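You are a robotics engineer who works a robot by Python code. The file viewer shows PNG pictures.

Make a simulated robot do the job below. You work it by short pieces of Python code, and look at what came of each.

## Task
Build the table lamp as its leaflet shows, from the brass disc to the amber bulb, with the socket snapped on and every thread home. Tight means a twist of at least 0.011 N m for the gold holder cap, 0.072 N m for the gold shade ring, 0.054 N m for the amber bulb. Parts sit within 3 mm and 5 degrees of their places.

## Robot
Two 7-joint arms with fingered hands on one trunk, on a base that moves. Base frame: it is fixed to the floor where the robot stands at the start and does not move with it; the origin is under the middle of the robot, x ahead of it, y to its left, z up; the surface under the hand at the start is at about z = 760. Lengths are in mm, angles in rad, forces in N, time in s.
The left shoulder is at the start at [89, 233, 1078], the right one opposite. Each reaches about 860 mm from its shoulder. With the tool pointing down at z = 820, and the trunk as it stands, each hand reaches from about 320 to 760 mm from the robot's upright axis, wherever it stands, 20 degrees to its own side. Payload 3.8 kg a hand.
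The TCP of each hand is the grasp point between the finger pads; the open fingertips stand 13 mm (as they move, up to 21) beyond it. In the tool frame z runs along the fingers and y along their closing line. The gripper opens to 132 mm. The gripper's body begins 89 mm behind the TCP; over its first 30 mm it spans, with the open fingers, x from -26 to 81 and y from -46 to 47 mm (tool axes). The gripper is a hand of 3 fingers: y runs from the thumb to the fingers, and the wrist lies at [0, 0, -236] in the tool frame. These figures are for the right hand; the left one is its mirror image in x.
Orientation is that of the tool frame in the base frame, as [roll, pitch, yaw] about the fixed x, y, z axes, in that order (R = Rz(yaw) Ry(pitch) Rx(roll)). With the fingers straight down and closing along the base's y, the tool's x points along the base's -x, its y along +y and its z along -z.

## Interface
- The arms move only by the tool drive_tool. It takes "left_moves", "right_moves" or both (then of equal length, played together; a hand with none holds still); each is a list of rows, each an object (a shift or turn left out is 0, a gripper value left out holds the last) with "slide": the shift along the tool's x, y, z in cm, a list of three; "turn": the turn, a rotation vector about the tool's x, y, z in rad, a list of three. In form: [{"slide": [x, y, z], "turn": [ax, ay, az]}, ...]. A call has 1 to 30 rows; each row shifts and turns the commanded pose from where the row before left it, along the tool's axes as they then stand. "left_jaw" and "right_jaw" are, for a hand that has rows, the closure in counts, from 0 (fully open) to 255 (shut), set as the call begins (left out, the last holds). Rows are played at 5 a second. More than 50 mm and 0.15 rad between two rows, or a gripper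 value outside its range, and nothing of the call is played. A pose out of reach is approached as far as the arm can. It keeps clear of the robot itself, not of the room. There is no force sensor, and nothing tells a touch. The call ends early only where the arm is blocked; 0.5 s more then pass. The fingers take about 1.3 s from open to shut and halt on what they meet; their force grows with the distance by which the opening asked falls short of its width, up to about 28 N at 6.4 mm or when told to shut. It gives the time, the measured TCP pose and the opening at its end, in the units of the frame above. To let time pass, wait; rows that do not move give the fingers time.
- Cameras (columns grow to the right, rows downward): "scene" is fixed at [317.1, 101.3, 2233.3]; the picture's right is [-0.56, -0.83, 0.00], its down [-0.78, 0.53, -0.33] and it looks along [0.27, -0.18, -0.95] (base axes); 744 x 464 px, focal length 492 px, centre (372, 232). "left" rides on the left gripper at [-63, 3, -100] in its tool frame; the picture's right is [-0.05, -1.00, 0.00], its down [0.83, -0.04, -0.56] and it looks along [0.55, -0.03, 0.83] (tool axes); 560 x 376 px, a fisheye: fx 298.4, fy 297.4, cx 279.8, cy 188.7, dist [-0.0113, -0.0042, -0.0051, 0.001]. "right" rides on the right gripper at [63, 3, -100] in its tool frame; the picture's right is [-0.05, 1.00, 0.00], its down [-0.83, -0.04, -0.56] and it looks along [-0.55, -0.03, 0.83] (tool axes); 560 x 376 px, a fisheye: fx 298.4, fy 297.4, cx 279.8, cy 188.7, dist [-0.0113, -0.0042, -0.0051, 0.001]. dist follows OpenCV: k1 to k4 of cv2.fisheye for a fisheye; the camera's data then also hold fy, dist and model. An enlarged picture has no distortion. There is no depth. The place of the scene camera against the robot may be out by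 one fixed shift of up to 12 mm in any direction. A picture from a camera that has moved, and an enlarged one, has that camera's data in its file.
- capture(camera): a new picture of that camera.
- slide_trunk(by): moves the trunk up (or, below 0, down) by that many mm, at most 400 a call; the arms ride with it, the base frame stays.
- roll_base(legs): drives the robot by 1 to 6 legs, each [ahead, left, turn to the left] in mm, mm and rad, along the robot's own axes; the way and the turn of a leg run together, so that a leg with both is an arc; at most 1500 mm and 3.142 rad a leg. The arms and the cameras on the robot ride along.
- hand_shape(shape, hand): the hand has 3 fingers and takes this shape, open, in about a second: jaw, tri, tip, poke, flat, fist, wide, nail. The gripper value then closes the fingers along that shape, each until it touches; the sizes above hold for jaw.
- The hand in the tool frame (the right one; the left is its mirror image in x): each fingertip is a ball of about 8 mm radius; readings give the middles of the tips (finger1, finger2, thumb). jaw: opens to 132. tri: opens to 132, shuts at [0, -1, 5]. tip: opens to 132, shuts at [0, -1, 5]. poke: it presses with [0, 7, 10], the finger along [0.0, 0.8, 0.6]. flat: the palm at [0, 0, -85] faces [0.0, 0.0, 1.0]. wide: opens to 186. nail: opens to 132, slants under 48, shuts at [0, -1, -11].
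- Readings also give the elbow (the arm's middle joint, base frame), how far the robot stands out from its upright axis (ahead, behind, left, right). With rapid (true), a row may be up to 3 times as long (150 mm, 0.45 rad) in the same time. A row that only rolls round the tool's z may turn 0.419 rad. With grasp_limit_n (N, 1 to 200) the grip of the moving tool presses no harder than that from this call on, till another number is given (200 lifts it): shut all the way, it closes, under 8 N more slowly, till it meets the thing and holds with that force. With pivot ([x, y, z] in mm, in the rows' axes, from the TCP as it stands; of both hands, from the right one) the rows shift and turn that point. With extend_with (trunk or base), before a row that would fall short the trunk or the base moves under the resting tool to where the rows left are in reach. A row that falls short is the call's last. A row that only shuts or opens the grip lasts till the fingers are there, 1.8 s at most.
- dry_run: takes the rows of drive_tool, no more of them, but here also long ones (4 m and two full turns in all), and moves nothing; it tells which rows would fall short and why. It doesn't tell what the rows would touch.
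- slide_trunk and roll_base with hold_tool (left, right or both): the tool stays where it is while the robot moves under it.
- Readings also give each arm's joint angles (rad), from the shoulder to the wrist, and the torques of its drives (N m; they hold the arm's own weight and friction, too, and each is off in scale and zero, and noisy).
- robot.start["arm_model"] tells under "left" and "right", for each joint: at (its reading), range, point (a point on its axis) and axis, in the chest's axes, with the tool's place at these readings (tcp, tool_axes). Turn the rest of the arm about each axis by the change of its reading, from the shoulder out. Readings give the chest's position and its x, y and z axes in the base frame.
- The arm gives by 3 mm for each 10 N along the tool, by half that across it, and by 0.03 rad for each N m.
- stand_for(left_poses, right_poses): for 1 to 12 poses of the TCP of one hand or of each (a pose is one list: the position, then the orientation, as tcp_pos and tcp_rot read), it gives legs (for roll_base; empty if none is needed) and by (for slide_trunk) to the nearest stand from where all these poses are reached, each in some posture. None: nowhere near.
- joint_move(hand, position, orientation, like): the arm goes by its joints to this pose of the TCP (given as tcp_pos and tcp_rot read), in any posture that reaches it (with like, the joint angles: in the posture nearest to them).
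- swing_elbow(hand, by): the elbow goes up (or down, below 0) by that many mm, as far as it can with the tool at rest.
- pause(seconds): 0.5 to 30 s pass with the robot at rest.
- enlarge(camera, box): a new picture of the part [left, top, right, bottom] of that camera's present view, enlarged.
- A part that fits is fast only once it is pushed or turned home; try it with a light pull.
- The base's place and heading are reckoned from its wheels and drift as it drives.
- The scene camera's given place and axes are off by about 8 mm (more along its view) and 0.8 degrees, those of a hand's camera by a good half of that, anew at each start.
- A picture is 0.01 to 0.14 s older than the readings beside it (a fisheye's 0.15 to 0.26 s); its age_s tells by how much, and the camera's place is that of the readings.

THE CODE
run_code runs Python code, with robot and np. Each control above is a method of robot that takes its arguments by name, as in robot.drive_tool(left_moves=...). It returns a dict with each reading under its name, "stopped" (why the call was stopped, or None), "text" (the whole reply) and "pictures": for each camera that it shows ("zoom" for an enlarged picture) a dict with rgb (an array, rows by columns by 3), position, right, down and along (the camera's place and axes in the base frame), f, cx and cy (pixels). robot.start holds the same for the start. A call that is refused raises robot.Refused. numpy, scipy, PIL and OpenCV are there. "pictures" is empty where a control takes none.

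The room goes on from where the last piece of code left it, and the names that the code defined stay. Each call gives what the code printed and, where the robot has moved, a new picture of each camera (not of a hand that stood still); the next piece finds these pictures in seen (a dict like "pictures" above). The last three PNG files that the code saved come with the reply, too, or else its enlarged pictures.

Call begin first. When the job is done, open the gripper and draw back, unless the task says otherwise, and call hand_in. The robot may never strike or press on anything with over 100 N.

Request:
begin()

```text
The code runs in /workdir/runs/start0.
time_s: 0.0
left_tcp_pos: [438.4, -37.5, 1024.8]
left_tcp_rot: [-3.141, 0.0, 3.14]
left_grip_width: 131.8
left_shape: jaw
left_fingertips: [[-12.4, 73.8, 5.5], [12.1, 74.3, 4.9], [-0.1, -74.7, 4.3]]
left_joint angles: [2.293, 0.639, -1.117, 1.588, -1.265, 1.822, -0.044]
left_joint torques: [16.07, 3.82, 8.22, -3.35, 0.17, -0.06, 0.05]
left_elbow: [397.4, 245.2, 1178.9]
right_tcp_pos: [386.2, -491.2, 1032.6]
right_tcp_rot: [-3.141, 0.0, 3.141]
right_grip_width: 132.1
right_shape: jaw
right_fingertips: [[11.9, 74.0, 4.5], [-12.3, 73.7, 4.1], [0.0, -74.5, 3.9]]
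right_joint angles: [0.079, 1.81, 0.892, 1.669, -1.292, 2.011, 1.899]
right_joint torques: [6.05, 11.77, 5.81, -1.16, -0.17, 0.03, -0.18]
right_elbow: [125.3, -549.3, 1137.0]
trunk travel left (down, up): [-366.0, 115.0]
robot x, y, heading: [-1.4, -0.5, -0.0]
stands out: [525.0, 280.0, 315.0, 615.0]
chest position: [43.2, 1.0, 1065.5]
chest axes: [[0.886, 0.0, -0.4637], [0.0, 1.0, 0.0], [0.4637, 0.0, 0.886]]
at 0 s; pictures: scene, right, left
```

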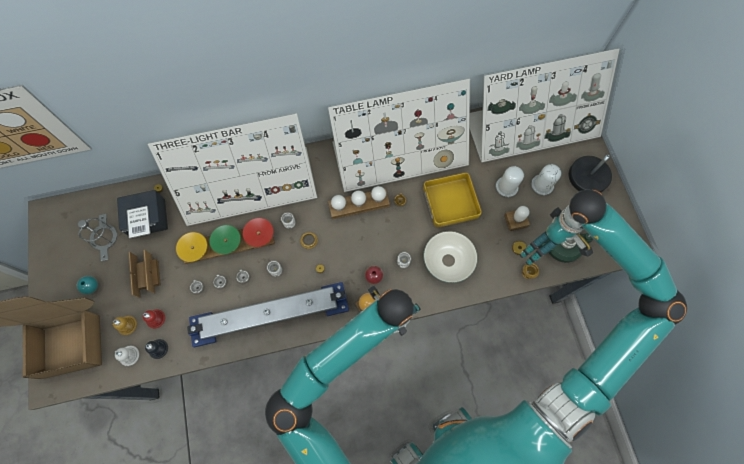

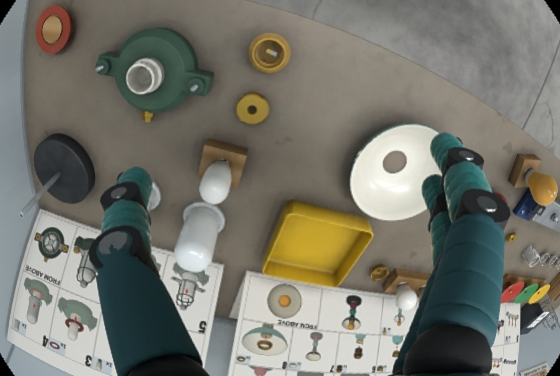

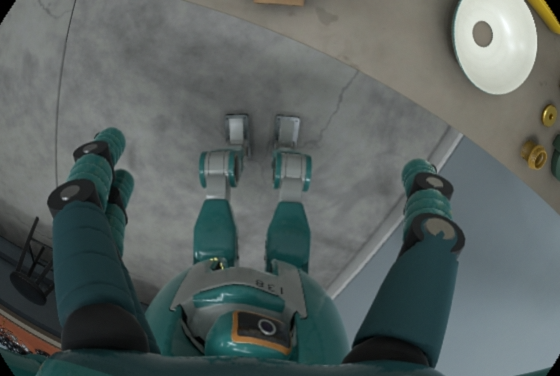

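```python
from PIL import Image
import json
print(robot.start.keys())
print(robot.start['arm_model'])
def sv(p,name):
    Image.fromarray(p['rgb']).save(name)
r=robot.enlarge(camera='scene',box=[325,72,485,197]); print(r['text']); print(r['pictures']['zoom']['rgb'].shape, r['pictures']['zoom'].keys())
sv(r['pictures']['zoom'],'a.png')
r=robot.enlarge(camera='scene',box=[330,150,630,320]); sv(r['pictures']['zoom'],'b.png')
r=robot.enlarge(camera='scene',box=[20,170,340,380]); sv(r['pictures']['zoom'],'c.png')
```

```text
dict_keys(['stopped', 'text', 'time_s', 'left_tcp_pos', 'left_tcp_rot', 'left_grip_width', 'left_shape', 'left_fingertips', 'left_joint angles', 'left_joint torques', 'left_elbow', 'right_tcp_pos', 'right_tcp_rot', 'right_grip_width', 'right_shape', 'right_fingertips', 'right_joint angles', 'right_joint torques', 'right_elbow', 'trunk travel left (down, up)', 'robot x, y, heading', 'stands out', 'chest position', 'chest axes', 'pictures', 'arm_model'])
{'left': {'at': [2.29319, 0.63862, -1.11788, 1.58808, -1.26554, 1.8216, -0.04381], 'range': [[-1.15192, 2.96706], [-0.40143, 2.56563], [-2.56563, 2.56563], [0.03491, 2.51327], [-2.86234, 2.86234], [-2.00713, 2.00713], [-3.00197, 3.00197]], 'point': [[20.0, 173.9, 0.0], [35.3, 232.9, 32.4], [103.8, 245.8, 99.5], [261.5, 247.2, 263.5], [275.1, 158.5, 307.0], [259.4, -37.3, 355.5], [284.9, -37.3, 306.8]], 'axis': [[0.0, -0.9553, -0.2955], [-0.6611, -0.2217, 0.7168], [-0.7077, -0.1331, -0.6939], [0.7035, -0.2234, -0.6747], [0.0775, 0.9678, -0.2397], [0.8852, 0.0439, 0.4631], [-0.4636, 0.0001, 0.8861]], 'slides': [False, False, False, False, False, False, False], 'tcp': [368.9, -37.4, 146.1], 'tool_axes': [[-0.8861, 0.0, -0.4636], [0.0, 1.0, -0.0001], [0.4636, -0.0001, -0.8861]]}, 'right': {'at': [0.07854, 1.80973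, 0.89186, 1.66784, -1.29137, 2.00992, 1.89909], 'range': [[-1.15192, 2.96706], [-0.40143, 2.56563], [-2.56563, 2.56563], [0.03491, 2.51327], [-2.86234, 2.86234], [-2.00713, 2.00713], [-3.00197, 3.00197]], 'point': [[20.0, -173.9, 0.0], [21.6, -242.9, 0.1], [22.1, -336.9, 23.0], [39.9, -550.3, 100.1], [95.1, -550.6, 183.1], [208.9, -491.6, 339.8], [234.4, -491.6, 291.1]], 'axis': [[0.0, -0.9553, 0.2955], [-0.9969, -0.0232, -0.075], [0.0048, -0.9715, 0.2368], [-0.825, 0.13, 0.55], [0.562, 0.2912, 0.7742], [-0.2848, 0.9469, -0.1495], [0.464, -0.0003, -0.8859]], 'slides': [False, False, False, False, False, False, False], 'tcp': [318.5, -491.7, 130.4], 'tool_axes': [[-0.8859, 0.0008, -0.464], [0.0008, 1.0, 0.0001], [0.464, -0.0003, -0.8859]]}}
3.71 times; it has an f, cx and cy of its own
(464, 744, 3) dict_keys(['position', 'right', 'down', 'along', 'f', 'cx', 'cy', 'age_s', 'rgb'])
at 0 s; pictures: a.png, b.png, c.png
```

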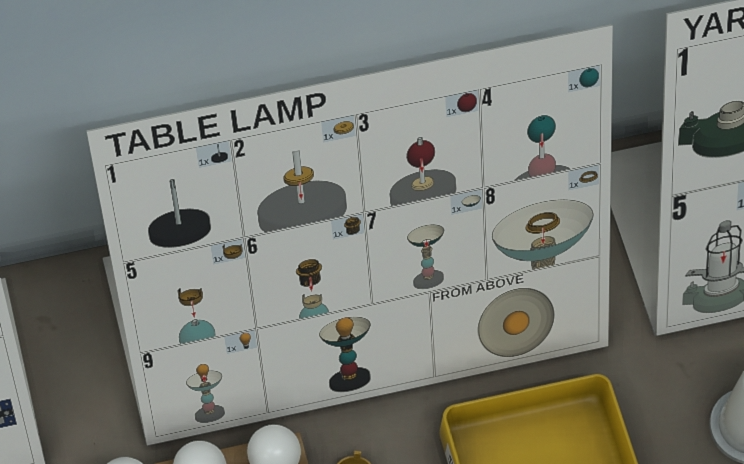

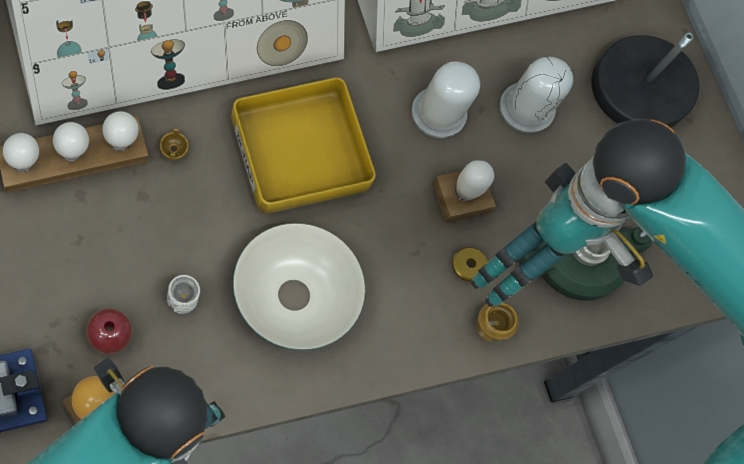

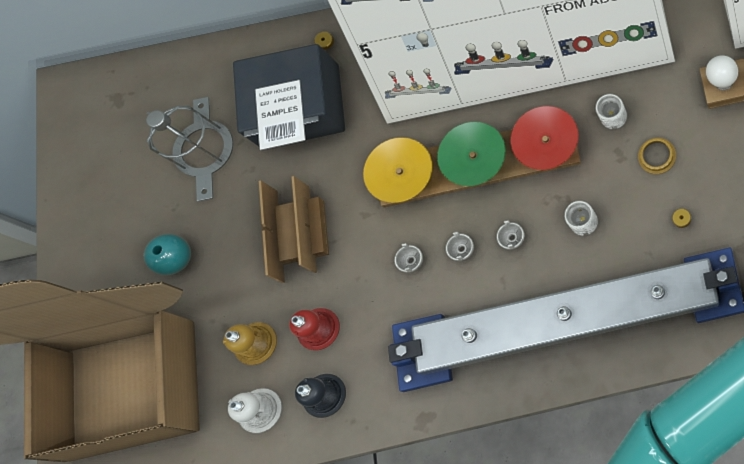

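```python
r=robot.enlarge(camera='scene',box=[325,95,405,145]); sv(r['pictures']['zoom'],'a.png')
r=robot.enlarge(camera='scene',box=[395,85,475,135]); sv(r['pictures']['zoom'],'b.png')
r=robot.enlarge(camera='scene',box=[330,130,430,195]); sv(r['pictures']['zoom'],'c.png')
```

```text
at 0 s; pictures: a.png, b.png, c.png
```

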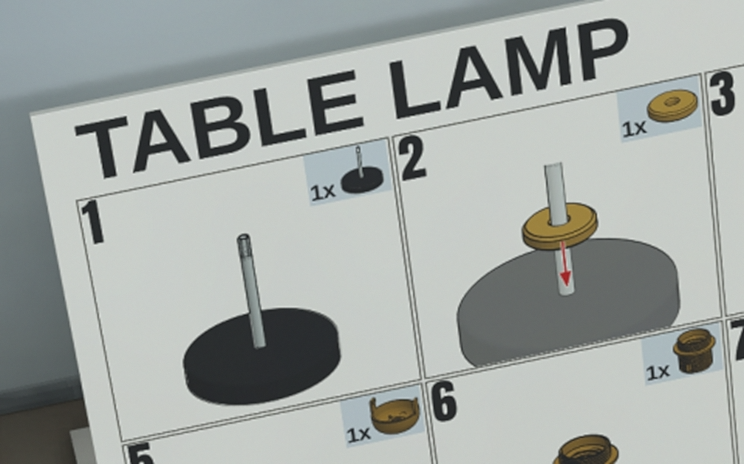

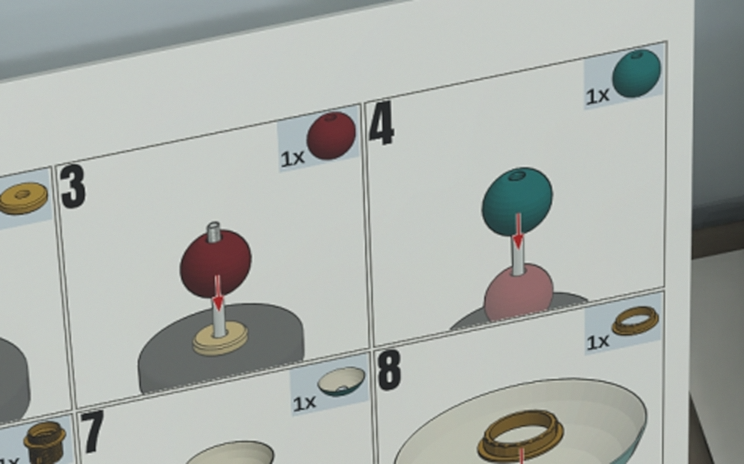

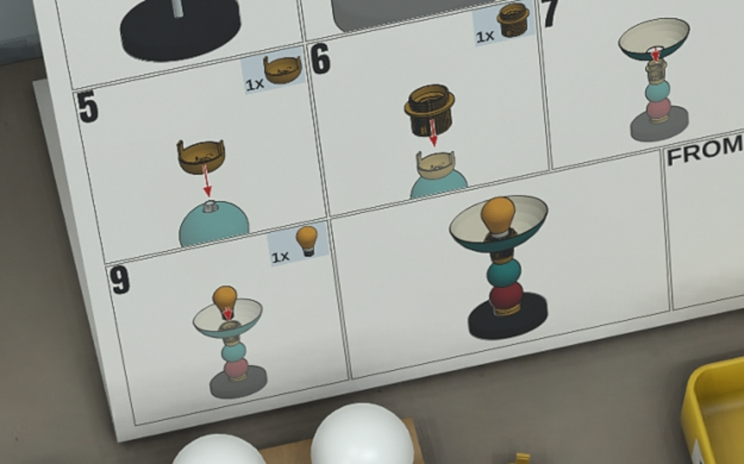

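```python
r=robot.enlarge(camera='scene',box=[395,115,475,175]); sv(r['pictures']['zoom'],'a.png')
r=robot.enlarge(camera='right',box=[200,10,330,140]); sv(r['pictures']['zoom'],'b.png')
r=robot.enlarge(camera='right',box=[0,0,200,240]); sv(r['pictures']['zoom'],'c.png')
```

```text
at 0 s; pictures: a.png, b.png, c.png
```

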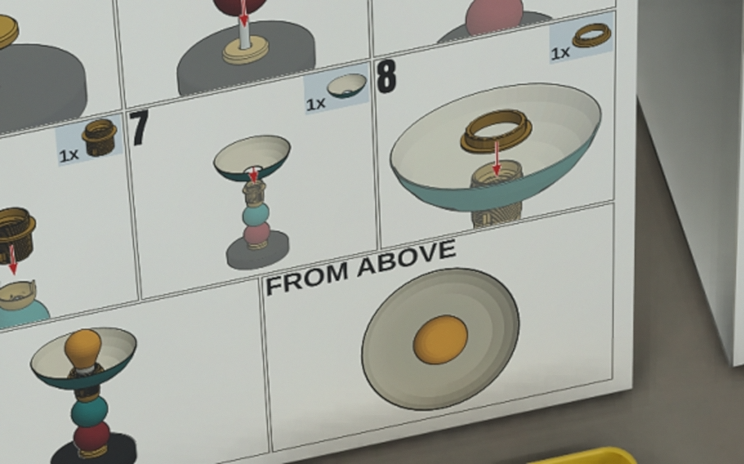

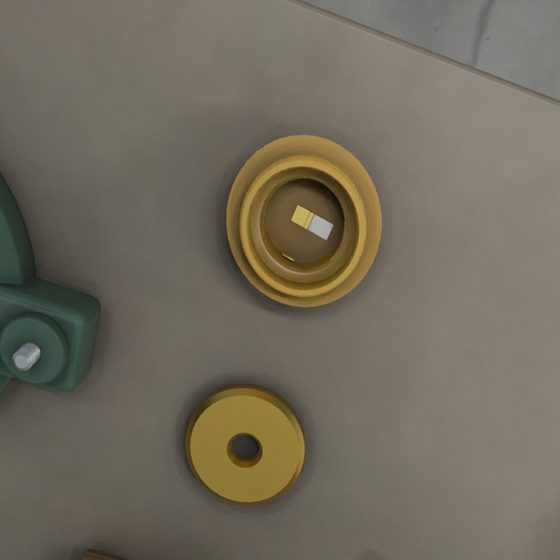

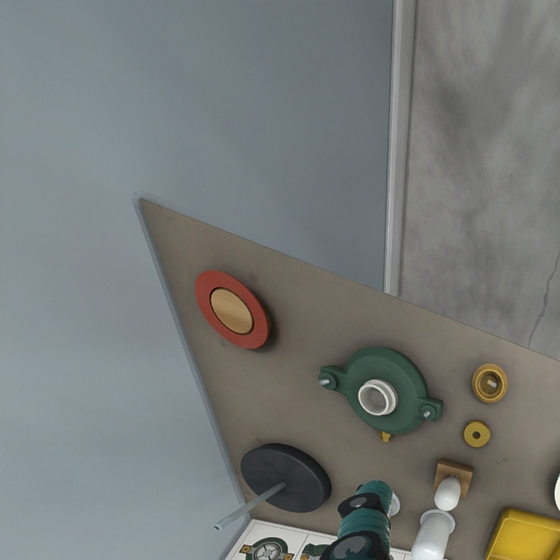

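```python
import cv2
from scipy.spatial.transform import Rotation as Rot
np.set_printoptions(precision=2,suppress=True,linewidth=160)
def ray(p,u,v):
    if 'dist' in p and p.get('dist') is not None and len(p['dist']):
        K=np.array([[p['f'],0,p['cx']],[0,p.get('fy',p['f']),p['cy']],[0,0,1.]])
        xy=cv2.fisheye.undistortPoints(np.array([[[u,v]]],float),K,np.array(p['dist'],float))[0,0]
    else:
        xy=[(u-p['cx'])/p['f'],(v-p['cy'])/p.get('fy',p['f'])]
    d=np.array(p['along'])+xy[0]*np.array(p['right'])+xy[1]*np.array(p['down'])
    return np.array(p['position'],float),d/np.linalg.norm(d)
def onz(p,u,v,z):
    o,d=ray(p,u,v); return o+d*(z-o[2])/d[2]
def proj(p,X):
    X=np.atleast_2d(X)-np.array(p['position'])
    c=np.stack([X@np.array(p['right']),X@np.array(p['down']),X@np.array(p['along'])],1)
    if 'dist' in p and p.get('dist') is not None and len(p['dist']):
        r=np.hypot(c[:,0],c[:,1]); th=np.arctan2(r,c[:,2]); k=p['dist']
        td=th*(1+k[0]*th**2+k[1]*th**4+k[2]*th**6+k[3]*th**8)
        s=td/np.maximum(r,1e-9)
        return np.stack([p['cx']+p['f']*c[:,0]*s,p['cy']+p.get('fy',p['f'])*c[:,1]*s],1)
    return np.stack([p['cx']+p['f']*c[:,0]/c[:,2],p['cy']+p['f']*c[:,1]/c[:,2]],1)
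S0=robot.start['pictures']['scene']; R0=robot.start['pictures']['right']
print({k:v for k,v in R0.items() if k!='rgb'})
print({k:v for k,v in S0.items() if k!='rgb'})
for n,(u,v,z) in dict(base=(591,174,780),disc=(519,248,765),red=(374,273,785),teal=(87,285,785),cap=(400,199,770),socket=(531,270,785),shade=(450,257,790),ring=(309,240,765),bulb=(367,300,830),
  edgeL=(29,409,760),edgeR=(630,268,760),backL=(28,200,760),backR=(612,133,760),tray=(452,199,770),green=(566,247,780),bar1=(195,330,770),bar2=(340,298,770)).items():
    print(n,onz(S0,u,v,z))
for n,(u,v,z) in dict(base=(64,168,780),disc=(253,109,765),socket=(270,52,785),shade=(398,172,790),bulb=(543,188,830),cap=(379,273,770)).items():
    print(n,onz(R0,u,v,z))
```

```text
{'position': array([ 321.7, -488.4, 1134.5]), 'right': array([ 0.05,  1.  , -0.  ]), 'down': array([ 0.83, -0.04,  0.56]), 'along': array([ 0.55, -0.03, -0.83]), 'f': 298.4, 'cx': 279.8, 'cy': 188.7, 'fy': 297.4, 'dist': array([-0.01, -0.  , -0.01,  0.  ]), 'model': 'fisheye', 'age_s': 0.157}
{'position': array([ 317.1,  101.3, 2233.3]), 'right': array([-0.56, -0.83,  0.  ]), 'down': array([-0.78,  0.53, -0.33]), 'along': array([ 0.27, -0.18, -0.95]), 'f': 492.2, 'cx': 372.0, 'cy': 232.0, 'age_s': 0.117}
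base [ 498.19 -882.85  780.  ]
disc [ 436.03 -533.43  765.  ]
red [ 619.37 -110.78  785.  ]
teal [1071.98  623.12  785.  ]
cap [ 778.2  -320.03  770.  ]
socket [ 360.04 -510.11  785.  ]
shade [ 529.83 -330.06  790.  ]
ring [826.08  -4.71 765.  ]
bulb [555.17 -42.57 830.  ]
edgeL [843.93 911.5  760.  ]
edgeR [ 194.12 -777.93  760.  ]
backL [1454.57  676.73  760.  ]
backR [  575.44 -1060.42   760.  ]
tray [ 684.27 -458.63  770.  ]
green [ 355.81 -649.3   780.  ]
bar1 [775.34 420.07 770.  ]
bar2 [615.92  15.08 770.  ]
base [ 497.36 -859.03  780.  ]
disc [ 441.92 -529.51  765.  ]
socket [ 365.79 -502.01  785.  ]
shade [ 531.51 -332.15  790.  ]
bulb [546.87 -44.76 830.  ]
cap [ 775.19 -316.24  770.  ]
at 0 s; pictures: none, as the robot has not moved
```

```python
np.set_printoptions(precision=3,suppress=True,linewidth=160)
r=robot.enlarge(camera='scene',box=[480,230,744,464]); Z=r['pictures']['zoom']; sv(Z,'a.png')
r=robot.enlarge(camera='scene',box=[520,80,700,260]); Z2=r['pictures']['zoom']; sv(Z2,'b.png')
r=robot.enlarge(camera='scene',box=[280,180,430,320]); Z3=r['pictures']['zoom']; sv(Z3,'c.png')
W=np.array([0.933,-0.359,0]); U=np.array([0.359,0.933,0])
for (u,v,z) in [(608,330,0),(632,462,0),(655,258,760),(612,133,760)]:
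    X=onz(S0,u,v,z); print(X, X@W, X@U)
```

```text
[ -24.161 -947.733    0.   ] 317.6934753987255 -892.9085860579276
[-479.435 -656.834    0.   ] -211.50944852877092 -784.9434028299158
[ 173.992 -864.846  760.   ] 472.8137133636933 -744.4380172793309
[  575.445 -1060.417   760.   ] 917.5796978910914 -782.7841153222117
at 0 s; pictures: a.png, b.png, c.png
```

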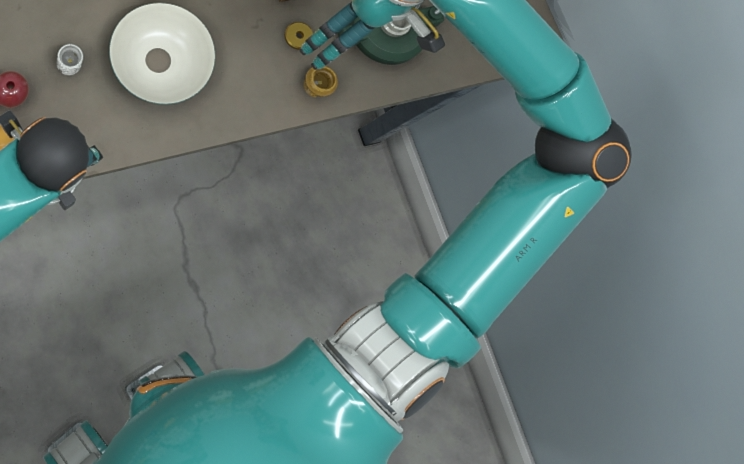

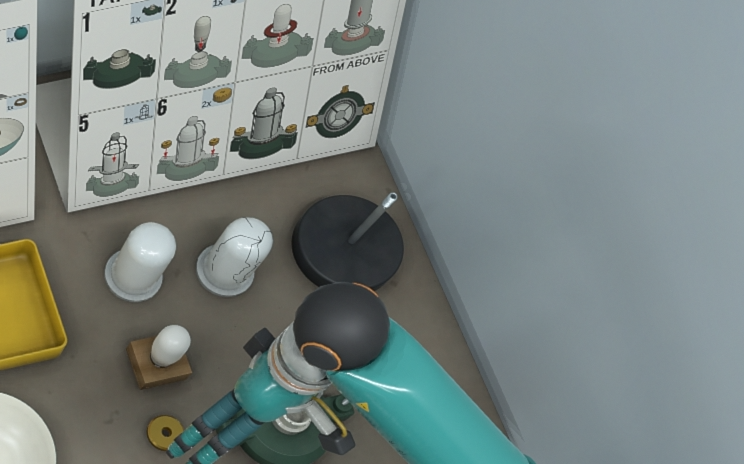

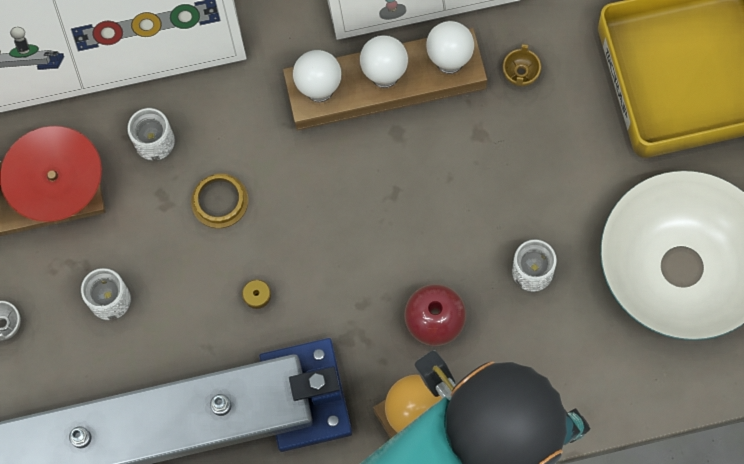

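```python
for (u,v,z) in [(85,178,760),(300,126,760),(500,78,760),(387,150,0),(508,462,0),(450,310,0)]:
    print((u,v,z),onz(Z,u,v,z))
for (u,v,z) in [(378,148,760),(510,440,760),(345,240,780),(68,212,760),(375,148,760)]:
    print((u,v,z),onz(Z2,u,v,z))
r=robot.enlarge(camera='scene',box=[0,180,260,430]); Z4=r['pictures']['zoom']; sv(Z4,'a.png')
r=robot.enlarge(camera='scene',box=[0,60,130,180]); sv(r['pictures']['zoom'],'b.png')
r=robot.enlarge(camera='left',box=[150,80,380,376]); sv(r['pictures']['zoom'],'c.png'); ZL=r['pictures']['zoom']
print(robot.start['text'])
```

```text
(85, 178, 760) [ 442.955 -126.752  760.   ]
(300, 126, 760) [ 322.797 -445.493  760.   ]
(500, 78, 760) [ 206.712 -751.849  760.   ]
(387, 150, 0) [ 170.078 -857.354    0.   ]
(508, 462, 0) [-465.914 -630.212    0.   ]
(450, 310, 0) [-173.071 -736.93     0.   ]
(378, 148, 760) [  581.859 -1020.589   760.   ]
(510, 440, 760) [ 194.227 -877.253  760.   ]
(345, 240, 780) [ 503.846 -880.224  780.   ]
(68, 212, 760) [ 736.985 -624.669  760.   ]
(375, 148, 760) [  584.074 -1017.321   760.   ]
time_s: 0.0
left_tcp_pos: [438.4, -37.5, 1024.8]
left_tcp_rot: [-3.141, 0.0, 3.14]
left_grip_width: 131.8
left_shape: jaw
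left_fingertips: [[-12.4, 73.8, 5.5], [12.1, 74.3, 4.9], [-0.1, -74.7, 4.3]]
left_joint angles: [2.293, 0.639, -1.117, 1.588, -1.265, 1.822, -0.044]
left_joint torques: [16.07, 3.82, 8.22, -3.35, 0.17, -0.06, 0.05]
left_elbow: [397.4, 245.2, 1178.9]
right_tcp_pos: [386.2, -491.2, 1032.6]
right_tcp_rot: [-3.141, 0.0, 3.141]
right_grip_width: 132.1
right_shape: jaw
right_fingertips: [[11.9, 74.0, 4.5], [-12.3, 73.7, 4.1], [0.0, -74.5, 3.9]]
right_joint angles: [0.079, 1.81, 0.892, 1.669, -1.292, 2.011, 1.899]
right_joint torques: [6.05, 11.77, 5.81, -1.16, -0.17, 0.03, -0.18]
right_elbow: [125.3, -549.3, 1137.0]
trunk travel left (down, up): [-366.0, 115.0]
robot x, y, heading: [-1.4, -0.5, -0.0]
stands out: [525.0, 280.0, 315.0, 615.0]
chest position: [43.2, 1.0, 1065.5]
chest axes: [[0.886, 0.0, -0.4637], [0.0, 1.0, 0.0], [0.4637, 0.0, 0.886]]
at 0 s; pictures: a.png, b.png, c.png
```

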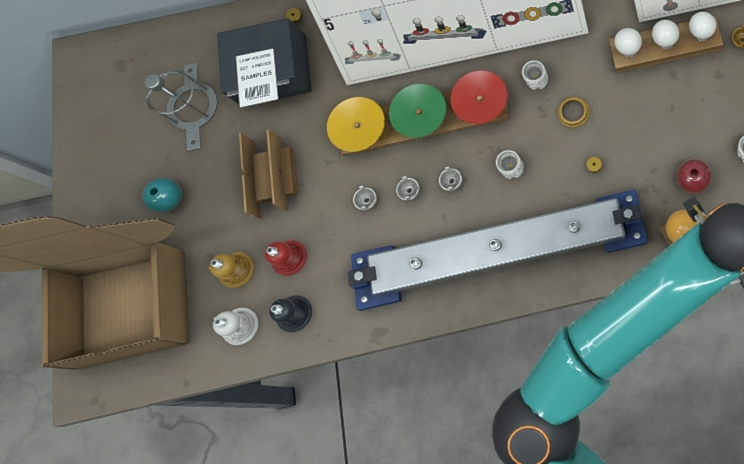

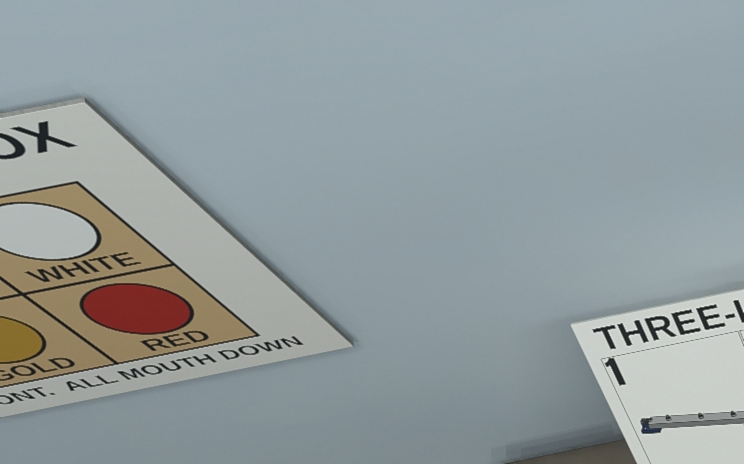

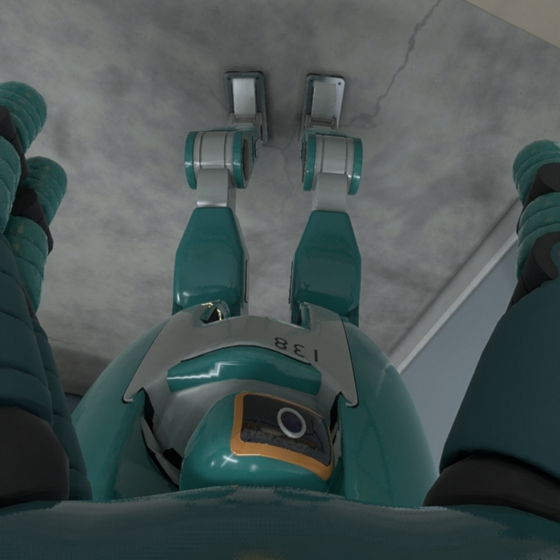

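```python
ST={'r':robot.start}
def upd(r):
    if 'left_tcp_pos' in r: ST['r']=r
    if r.get('stopped'): print('STOPPED:',r['stopped'])
    return r
def pose(h,r=None):
    r=r or ST['r']
    return np.array(r[h+'_tcp_pos'],float), Rot.from_euler('xyz',r[h+'_tcp_rot']).as_matrix()
def Rz(a): return Rot.from_euler('z',a).as_matrix()
RD=np.diag([-1.,1,-1])
def down(yaw): return Rz(yaw)@RD     # yaw 0: as at the start
def yaw_of(R): 
    M=R@RD.T; return np.arctan2(M[1,0]-M[0,1],M[0,0]+M[1,1])
def rows_from(poses,p,R):
    rows=[]
    for q,Q in poses:
        rows.append({'slide':(R.T@(q-p)/10).tolist(),'turn':Rot.from_matrix(R.T@Q).as_rotvec().tolist()})
        p,R=q,Q
    return rows
def line(p,R,q,Q,step=30,astep=0.11,n=None,rv=None):
    if rv is None: rv=Rot.from_matrix(Q@R.T).as_rotvec()
    if n is None: n=int(max(1,np.ceil(np.linalg.norm(q-p)/step),np.ceil(np.linalg.norm(rv)/astep)))
    return [(p+(q-p)*k/n,Rot.from_rotvec(rv*k/n).as_matrix()@R) for k in range(1,n+1)]
def play(h,rows,jaw=None,**kw):
    r=None
    for i in range(0,len(rows),30):
        a={h+'_moves':rows[i:i+30]}
        if jaw is not None: a[h+'_jaw']=int(jaw)
        r=upd(robot.drive_tool(**a,**kw))
        if r.get('stopped'): break
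    return r
def go(h,q=None,Q=None,step=30,astep=0.11,jaw=None,dry=False,rv=None,**kw):
    p,R=pose(h)
    q=p if q is None else np.array(q,float); Q=R if Q is None else Q
    rows=rows_from(line(p,R,q,Q,step,astep,rv=rv),p,R)
    if dry:
        return robot.dry_run(**{h+'_moves':rows[:30]})['text']
    return play(h,rows,jaw,**kw)
def show(h=None):
    r=ST['r']
    for k in ([h] if h else ['left','right']):
        p,R=pose(k)
        print(k,'p',p,'yaw %.3f'%yaw_of(R),'z',R[:,2],'w',r[k+'_grip_width'],'elb',r[k+'_elbow'],'q',r[k+'_joint angles'])
    if not h: print('base',r['robot x, y, heading'],'chest',r['chest position'],r['chest axes'][0],'out',r['stands out'],'trunk',r['trunk travel left (down, up)'],'t',r['time_s'])
print(go('left',[400,250,1040],down(0),dry=True))
print(go('right',[400,-280,1040],down(0),dry=True))
r=upd(robot.slide_trunk(by=100)); print(r['text'])
show()
```

```text
every row is in reach
left fingertips at the last pose, as now bent (base frame): [[411.0, 324.0, 1034.0], [387.0, 324.0, 1034.0], [399.0, 175.0, 1035.0]]
every row is in reach
right fingertips at the last pose, as now bent (base frame): [[388.0, -206.0, 1035.0], [412.0, -206.0, 1035.0], [400.0, -355.0, 1036.0]]
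time_s: 1.8
left_tcp_pos: [439.3, -36.8, 1120.6]
left_tcp_rot: [3.141, -0.002, 3.14]
left_grip_width: 131.8
left_shape: jaw
left_fingertips: [[-12.4, 73.8, 5.5], [12.1, 74.3, 4.9], [-0.1, -74.7, 4.3]]
left_joint angles: [1.993, 0.531, -1.121, 1.41, -1.332, 1.81, -0.208]
left_joint torques: [17.08, 5.52, 8.11, -2.11, 0.29, 0.03, 0.06]
left_elbow: [350.7, 241.2, 1283.3]
right_tcp_pos: [387.7, -491.0, 1131.1]
right_tcp_rot: [-3.138, -0.007, -3.141]
right_grip_width: 132.1
right_shape: jaw
right_fingertips: [[11.9, 74.0, 4.5], [-12.3, 73.7, 4.1], [0.0, -74.5, 3.9]]
right_joint angles: [-0.044, 2.236, 0.225, 1.52, -0.925, 1.546, 1.658]
right_joint torques: [8.69, 10.41, 5.02, -2.9, -0.21, 0.11, -0.15]
right_elbow: [89.7, -495.5, 1359.5]
trunk travel left (down, up): [-466.0, 15.0]
robot x, y, heading: [-1.3, -0.5, -0.0]
stands out: [527.0, 280.0, 314.0, 578.0]
chest position: [-2.5, -0.5, 1169.8]
chest axes: [[0.9802, 0.0001, -0.1979], [0.0, 1.0, 0.0004], [0.1979, -0.0004, 0.9802]]
left p [ 439.3  -36.8 1120.6] yaw -0.002 z [-0.002  0.001 -1.   ] w 131.8 elb [350.7, 241.2, 1283.3] q [1.993, 0.531, -1.121, 1.41, -1.332, 1.81, -0.208]
right p [ 387.7 -491.  1131.1] yaw 0.001 z [-0.007 -0.004 -1.   ] w 132.1 elb [89.7, -495.5, 1359.5] q [-0.044, 2.236, 0.225, 1.52, -0.925, 1.546, 1.658]
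base [-1.3, -0.5, -0.0] chest [-2.5, -0.5, 1169.8] [0.9802, 0.0001, -0.1979] out [527.0, 280.0, 314.0, 578.0] trunk [-466.0, 15.0] t 1.8
at 2 s; pictures: scene, right, left
```

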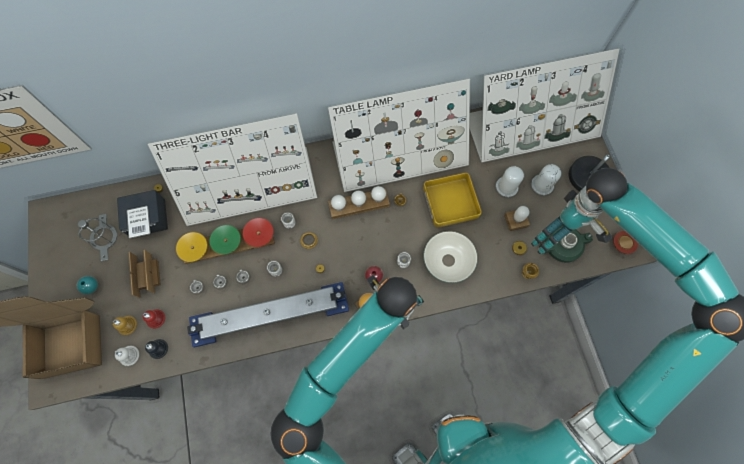

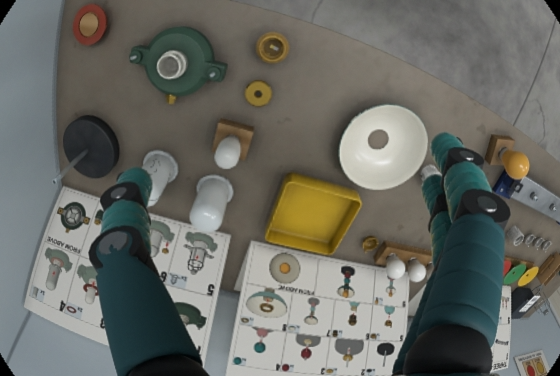

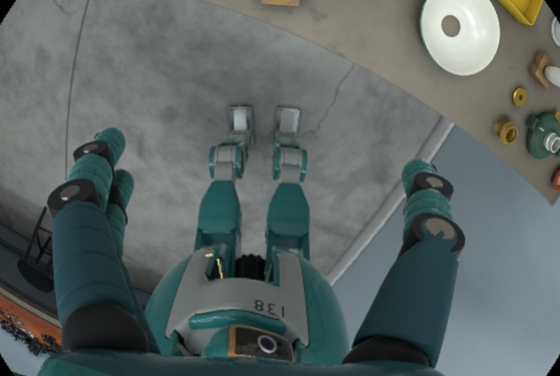

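```python
go('left',[400,280,1050],down(0)); go('right',[400,-280,1030],down(0)); show()
```

```text
left p [ 394.4  279.6 1052.6] yaw 0.001 z [ 0.006  0.001 -1.   ] w 131.8 elb [203.5, 507.5, 1255.8] q [1.597, 1.477, -1.089, 2.049, -1.295, 1.656, -0.602]
right p [ 398.9 -279.1 1028.1] yaw 0.001 z [ 0.004  0.001 -1.   ] w 132.1 elb [171.3, -441.7, 1369.5] q [-0.572, 2.459, 0.768, 1.918, -0.974, 1.159, 2.279]
base [-1.4, -0.5, -0.0] chest [-4.7, -0.8, 1170.7] [0.9816, 0.0, -0.1908] out [482.0, 280.0, 576.0, 522.0] trunk [-466.0, 15.0] t 6.6
at 7 s; pictures: scene, right, left
```

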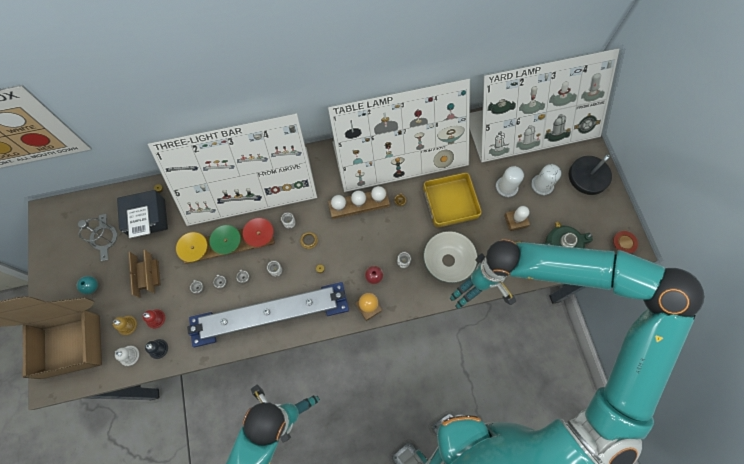

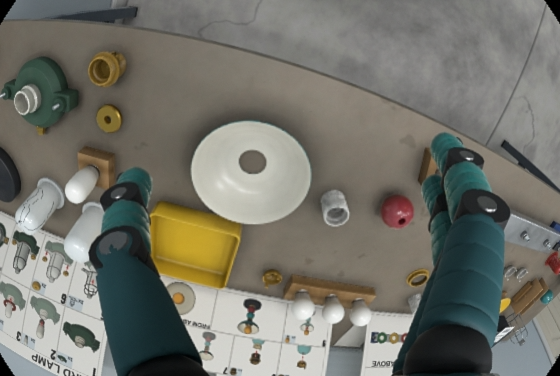

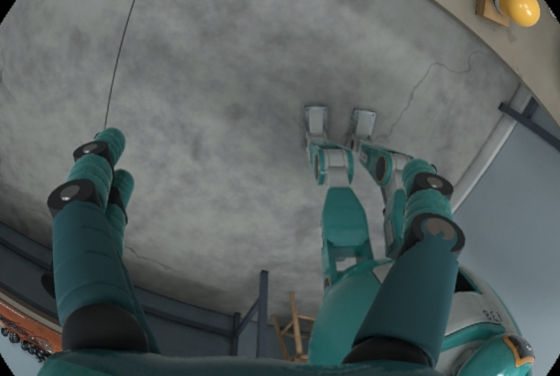

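```python
def tri(rays):
    A=np.zeros((3,3)); b=np.zeros(3)
    for o,d in rays:
        M=np.eye(3)-np.outer(d,d); A+=M; b+=M@o
    X=np.linalg.solve(A,b)
    return X,[float(np.linalg.norm(np.cross(X-o,d))) for o,d in rays]
Lp=r['pictures']['left'] if 'left' in r.get('pictures',{}) else None
print(r.get('pictures',{}).keys(), seen.keys())
L1=seen['left']
for uv,z in [((316,108),20),((335,150),450),((345,190),600),((345,245),800)]:
    print(onz(L1,*uv,z))
rot=[-np.pi,0,np.pi-0.36]
print(robot.stand_for(right_poses=[[500,-875,z]+rot for z in (800,900,1000,1080)]))
print(robot.stand_for(left_poses=[[500,-875,z]+rot for z in (800,900,1000,1080)]))
print(cv2.__version__, hasattr(cv2,'SIFT_create'))
```

```text
dict_keys([]) dict_keys(['scene', 'right', 'left'])
[ 97.593 122.334  20.   ]
[121.089 120.05  450.   ]
[ 93.76 116.43 600.  ]
[113.815 155.421 800.   ]
{'stopped': None, 'text': 'legs: [[150.0, -300.0, 0.0]]\nby: 0.0', 'legs': [[150.0, -300.0, 0.0]], 'by': 0.0, 'pictures': {}}
{'stopped': None, 'text': 'legs: [[150.0, -525.0, 0.0], [0.0, 0.0, -1.047]]\nby: 0.0', 'legs': [[150.0, -525.0, 0.0], [0.0, 0.0, -1.047]], 'by': 0.0, 'pictures': {}}
4.12.0 True
at 7 s; pictures: scene
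```

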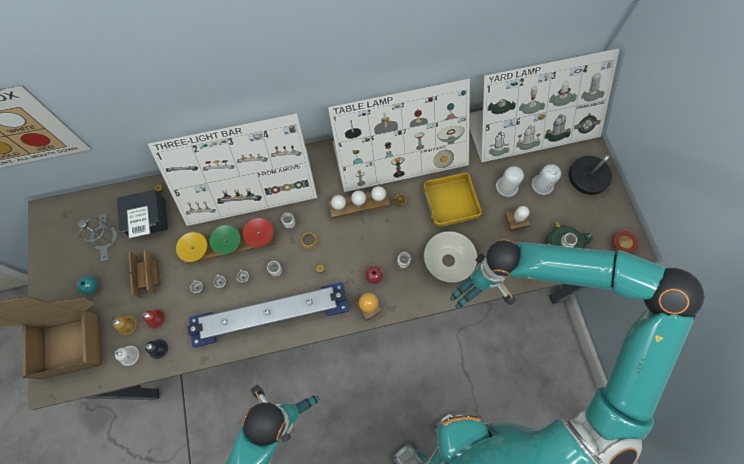

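```python
def zoom(cam,box,name=None):
    r=robot.enlarge(camera=cam,box=[float(b) for b in box]); p=r['pictures']['zoom']
    if name: sv(p,name)
    return p
def cap(cam,name=None):
    r=robot.capture(camera=cam); p=r['pictures'][cam]
    if name: sv(p,name)
    return p
def settle(t=0.5): return upd(robot.pause(seconds=t))
def tilt(ax,ay): return Rot.from_rotvec([ax,ay,0]).as_matrix()
go('right',[470,-430,980],down(0)); settle(); show('right')
f=cap('right'); z=zoom('right',[160,68,400,308],'a.png')
print({k:v for k,v in f.items() if k!='rgb'}); print({k:v for k,v in z.items() if k!='rgb'}, z['rgb'].shape)
p,R=pose('right')
for q in (f,z):
    print(R.T@(q['position']-p), R.T@q['right'],R.T@q['down'],R.T@q['along'])
z=zoom('right',[60,20,160,120],'b.png'); print({k:v for k,v in z.items() if k!='rgb'}, z['rgb'].shape)
print(repr(z['position'][0]),repr(z['right'][0]),ST['r']['right_tcp_pos'],ST['r']['right_tcp_rot'])
```

```text
right p [ 469.8 -430.7  981.3] yaw 0.001 z [ 0.004  0.001 -1.   ] w 132.1 elb [189.7, -457.0, 1323.5] q [-0.876, 2.44, 0.717, 1.422, -0.915, 1.15, 1.752]
{'position': array([ 406.8, -427.8, 1082.3]), 'right': array([0.053, 0.999, 0.001]), 'down': array([ 0.827, -0.044,  0.56 ]), 'along': array([ 0.559, -0.028, -0.828]), 'f': 298.4, 'cx': 279.8, 'cy': 188.7, 'fy': 297.4, 'dist': array([-0.011, -0.004, -0.005,  0.001]), 'model': 'fisheye', 'age_s': 0.157}
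{'position': array([ 406.8, -427.8, 1082.3]), 'right': array([0.053, 0.999, 0.001]), 'down': array([ 0.827, -0.044,  0.56 ]), 'along': array([ 0.559, -0.028, -0.828]), 'f': 613.8, 'cx': 279.3, 'cy': 281.7, 'age_s': 0.157} (560, 560, 3)
[  62.594    2.997 -101.249] [-0.053  0.999 -0.001] [-0.829 -0.045 -0.557] [-0.556 -0.029  0.831]
[  62.594    2.997 -101.249] [-0.053  0.999 -0.001] [-0.829 -0.045 -0.557] [-0.556 -0.029  0.831]
{'position': array([ 406.8, -427.8, 1082.3]), 'right': array([0.053, 0.999, 0.001]), 'down': array([ 0.827, -0.044,  0.56 ]), 'along': array([ 0.559, -0.028, -0.828]), 'f': 845.2, 'cx': 926.8, 'cy': 742.2, 'age_s': 0.157} (560, 560, 3)
np.float64(406.8) np.float64(0.0528) [469.8, -430.7, 981.3] [3.141, 0.004, -3.141]
at 9 s; pictures: scene, right, a.png, b.png
```

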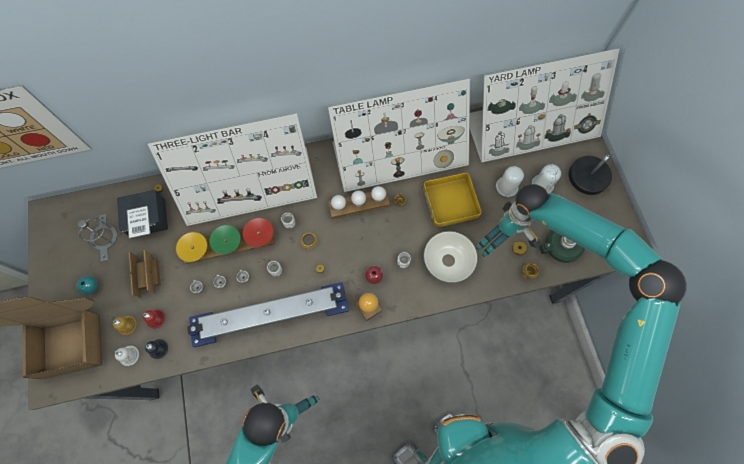

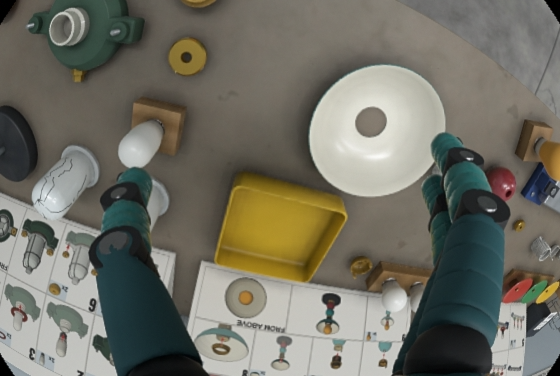

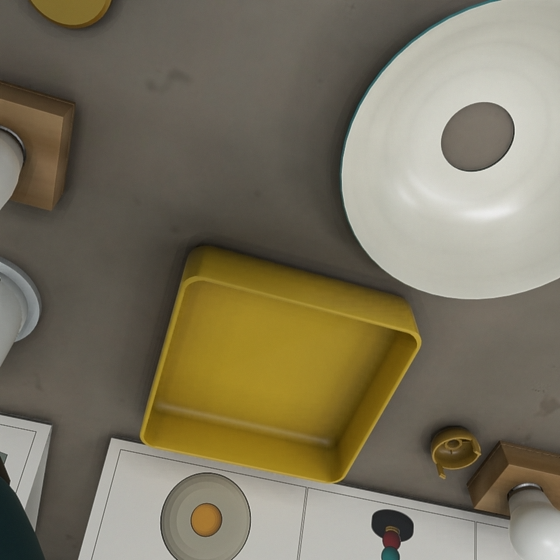

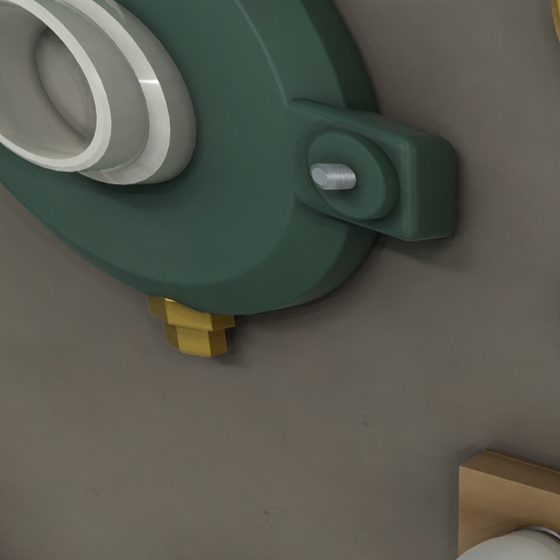

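```python
def box_at(f,X,half):
    u,v=proj(f,X)[0]
    u=np.clip(u,half,560-half); v=np.clip(v,half,376-half)
    return [u-half,v-half,u+half,v+half]
def zat(cam,X,half=50,name=None,f=None):
    f=f or cap(cam)
    z=zoom(cam,box_at(f,np.array(X,float),half),name); z['tool']=pose(cam); z['cam']=cam
    return z
CAL=[]
SH=np.array([531,-331,770.]); DI=np.array([440,-530,765.])
plan=[([450,-420,940],0,0,0),([470,-380,940],-0.7,0,0),([480,-470,950],0.7,0,0),([470,-480,950],1.4,0,0),([520,-470,950],2.1,0,0),([540,-430,960],2.9,0,0),
      ([520,-430,960],2.9,0,-0.3),([480,-450,960],1.4,-0.35,0),([480,-430,960],1.4,0.2,0.2),([480,-430,950],0,0,0.4),([430,-420,950],0,0.3,0),([430,-420,950],0,-0.3,0)]
for P,y,ax,ay in plan:
    Q=tilt(ax,ay)@down(y)
    t=go('right',P,Q,dry=True)
    if not t.startswith('every'): print('skip',P,y,t[:200]); continue
    go('right',P,Q); settle(); 
    f=cap('right'); f['tool']=pose('right'); f['cam']='right'
    zs=zat('right',SH,90,f=f); zd=zat('right',DI,45,f=f)
    CAL.append((f,zs,zd)); p,R=pose('right')
    print(p-P, Rot.from_matrix(R@Q.T).as_rotvec(), R.T@(f['position']-p), R.T@f['along'], ST['r']['right_elbow'], ST['r']['right_joint angles'][6])
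def sheet(ims,name,w=280,nc=4):
    ims=[cv2.resize(i,(w,int(w*i.shape[0]/i.shape[1])),interpolation=cv2.INTER_AREA) for i in ims]
    h=max(i.shape[0] for i in ims); nr=(len(ims)+nc-1)//nc
    S=np.zeros((h*nr,w*nc,3),np.uint8)
    for k,i in enumerate(ims): S[k//nc*h:k//nc*h+i.shape[0],k%nc*w:(k%nc+1)*w]=i
    Image.fromarray(S).save(name)
sheet([c[1]['rgb'] for c in CAL],'a.png'); sheet([c[2]['rgb'] for c in CAL],'b.png')
```

```text
[-2.6  0.3  1.6] [ 0.008  0.003 -0.001] [  63.006    3.931 -101.185] [-0.554 -0.029  0.832] [187.7, -469.2, 1312.6] 1.829
[ 4.3  0.  -1.2] [-0.006  0.002 -0.005] [  63.048    1.58  -100.537] [-0.554 -0.027  0.832] [221.2, -431.7, 1319.8] 2.564
[-0.7 -1.  -0.2] [0.001 0.001 0.005] [  63.53     5.871 -101.291] [-0.554 -0.028  0.832] [199.9, -469.5, 1292.8] 0.946
[-0.1  0.6 -1.1] [ 0.001 -0.003 -0.002] [  62.014    4.3   -101.574] [-0.555 -0.029  0.832] [193.7, -478.6, 1292.7] 0.251
[-0.5  0.9  2. ] [-0.002 -0.004  0.001] [  61.815    5.689 -100.769] [-0.555 -0.032  0.831] [238.8, -444.8, 1275.3] -0.546
skip [540, -430, 960] 2.9 right hand would fall short: row 1, 3, 5, 7 (row 1: joint 1, 2 at its end (1 is at the shoulder); short by 4.0 mm and 0.052 rad; another posture of the arm reaches the last pose; with extend_with the 
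[ 3.6 -1.   0.8] [0.    0.009 0.002] [  59.408    3.005 -100.491] [-0.553 -0.03   0.833] [183.4, -477.8, 1299.0] -1.012
[-1.8  0.4 -3.6] [-0.004 -0.001 -0.001] [  62.769    4.467 -101.967] [-0.557 -0.03   0.83 ] [222.9, -431.2, 1322.4] 0.67
skip [480, -430, 960] 1.4 right hand would fall short: row 6 (row 6: joint 1, 2 at its end (1 is at the shoulder); short by 2.0 mm and 0.052 rad; another posture of the arm reaches the last pose; with extend_with the robot loo
skip [480, -430, 950] 0 right hand would fall short: row 4, 5, 6, 7, 8, 9, 10, 11, 12, 13 (row 4: joint 1, 2 at its end (1 is at the shoulder); short by 2.0 mm and 0.087 rad; another posture of the arm reaches the last pose;
[ 0.6 -0.9  3.8] [ 0.005 -0.004 -0.002] [ 64.474   3.304 -99.55 ] [-0.555 -0.029  0.831] [157.2, -495.7, 1302.1] 1.522
[-0.2  0.6 -2.3] [-0.003  0.001 -0.003] [  65.183    4.225 -100.667] [-0.557 -0.029  0.83 ] [193.0, -440.7, 1339.2] 2.215
at 32 s; pictures: scene, right, a.png, b.png
```

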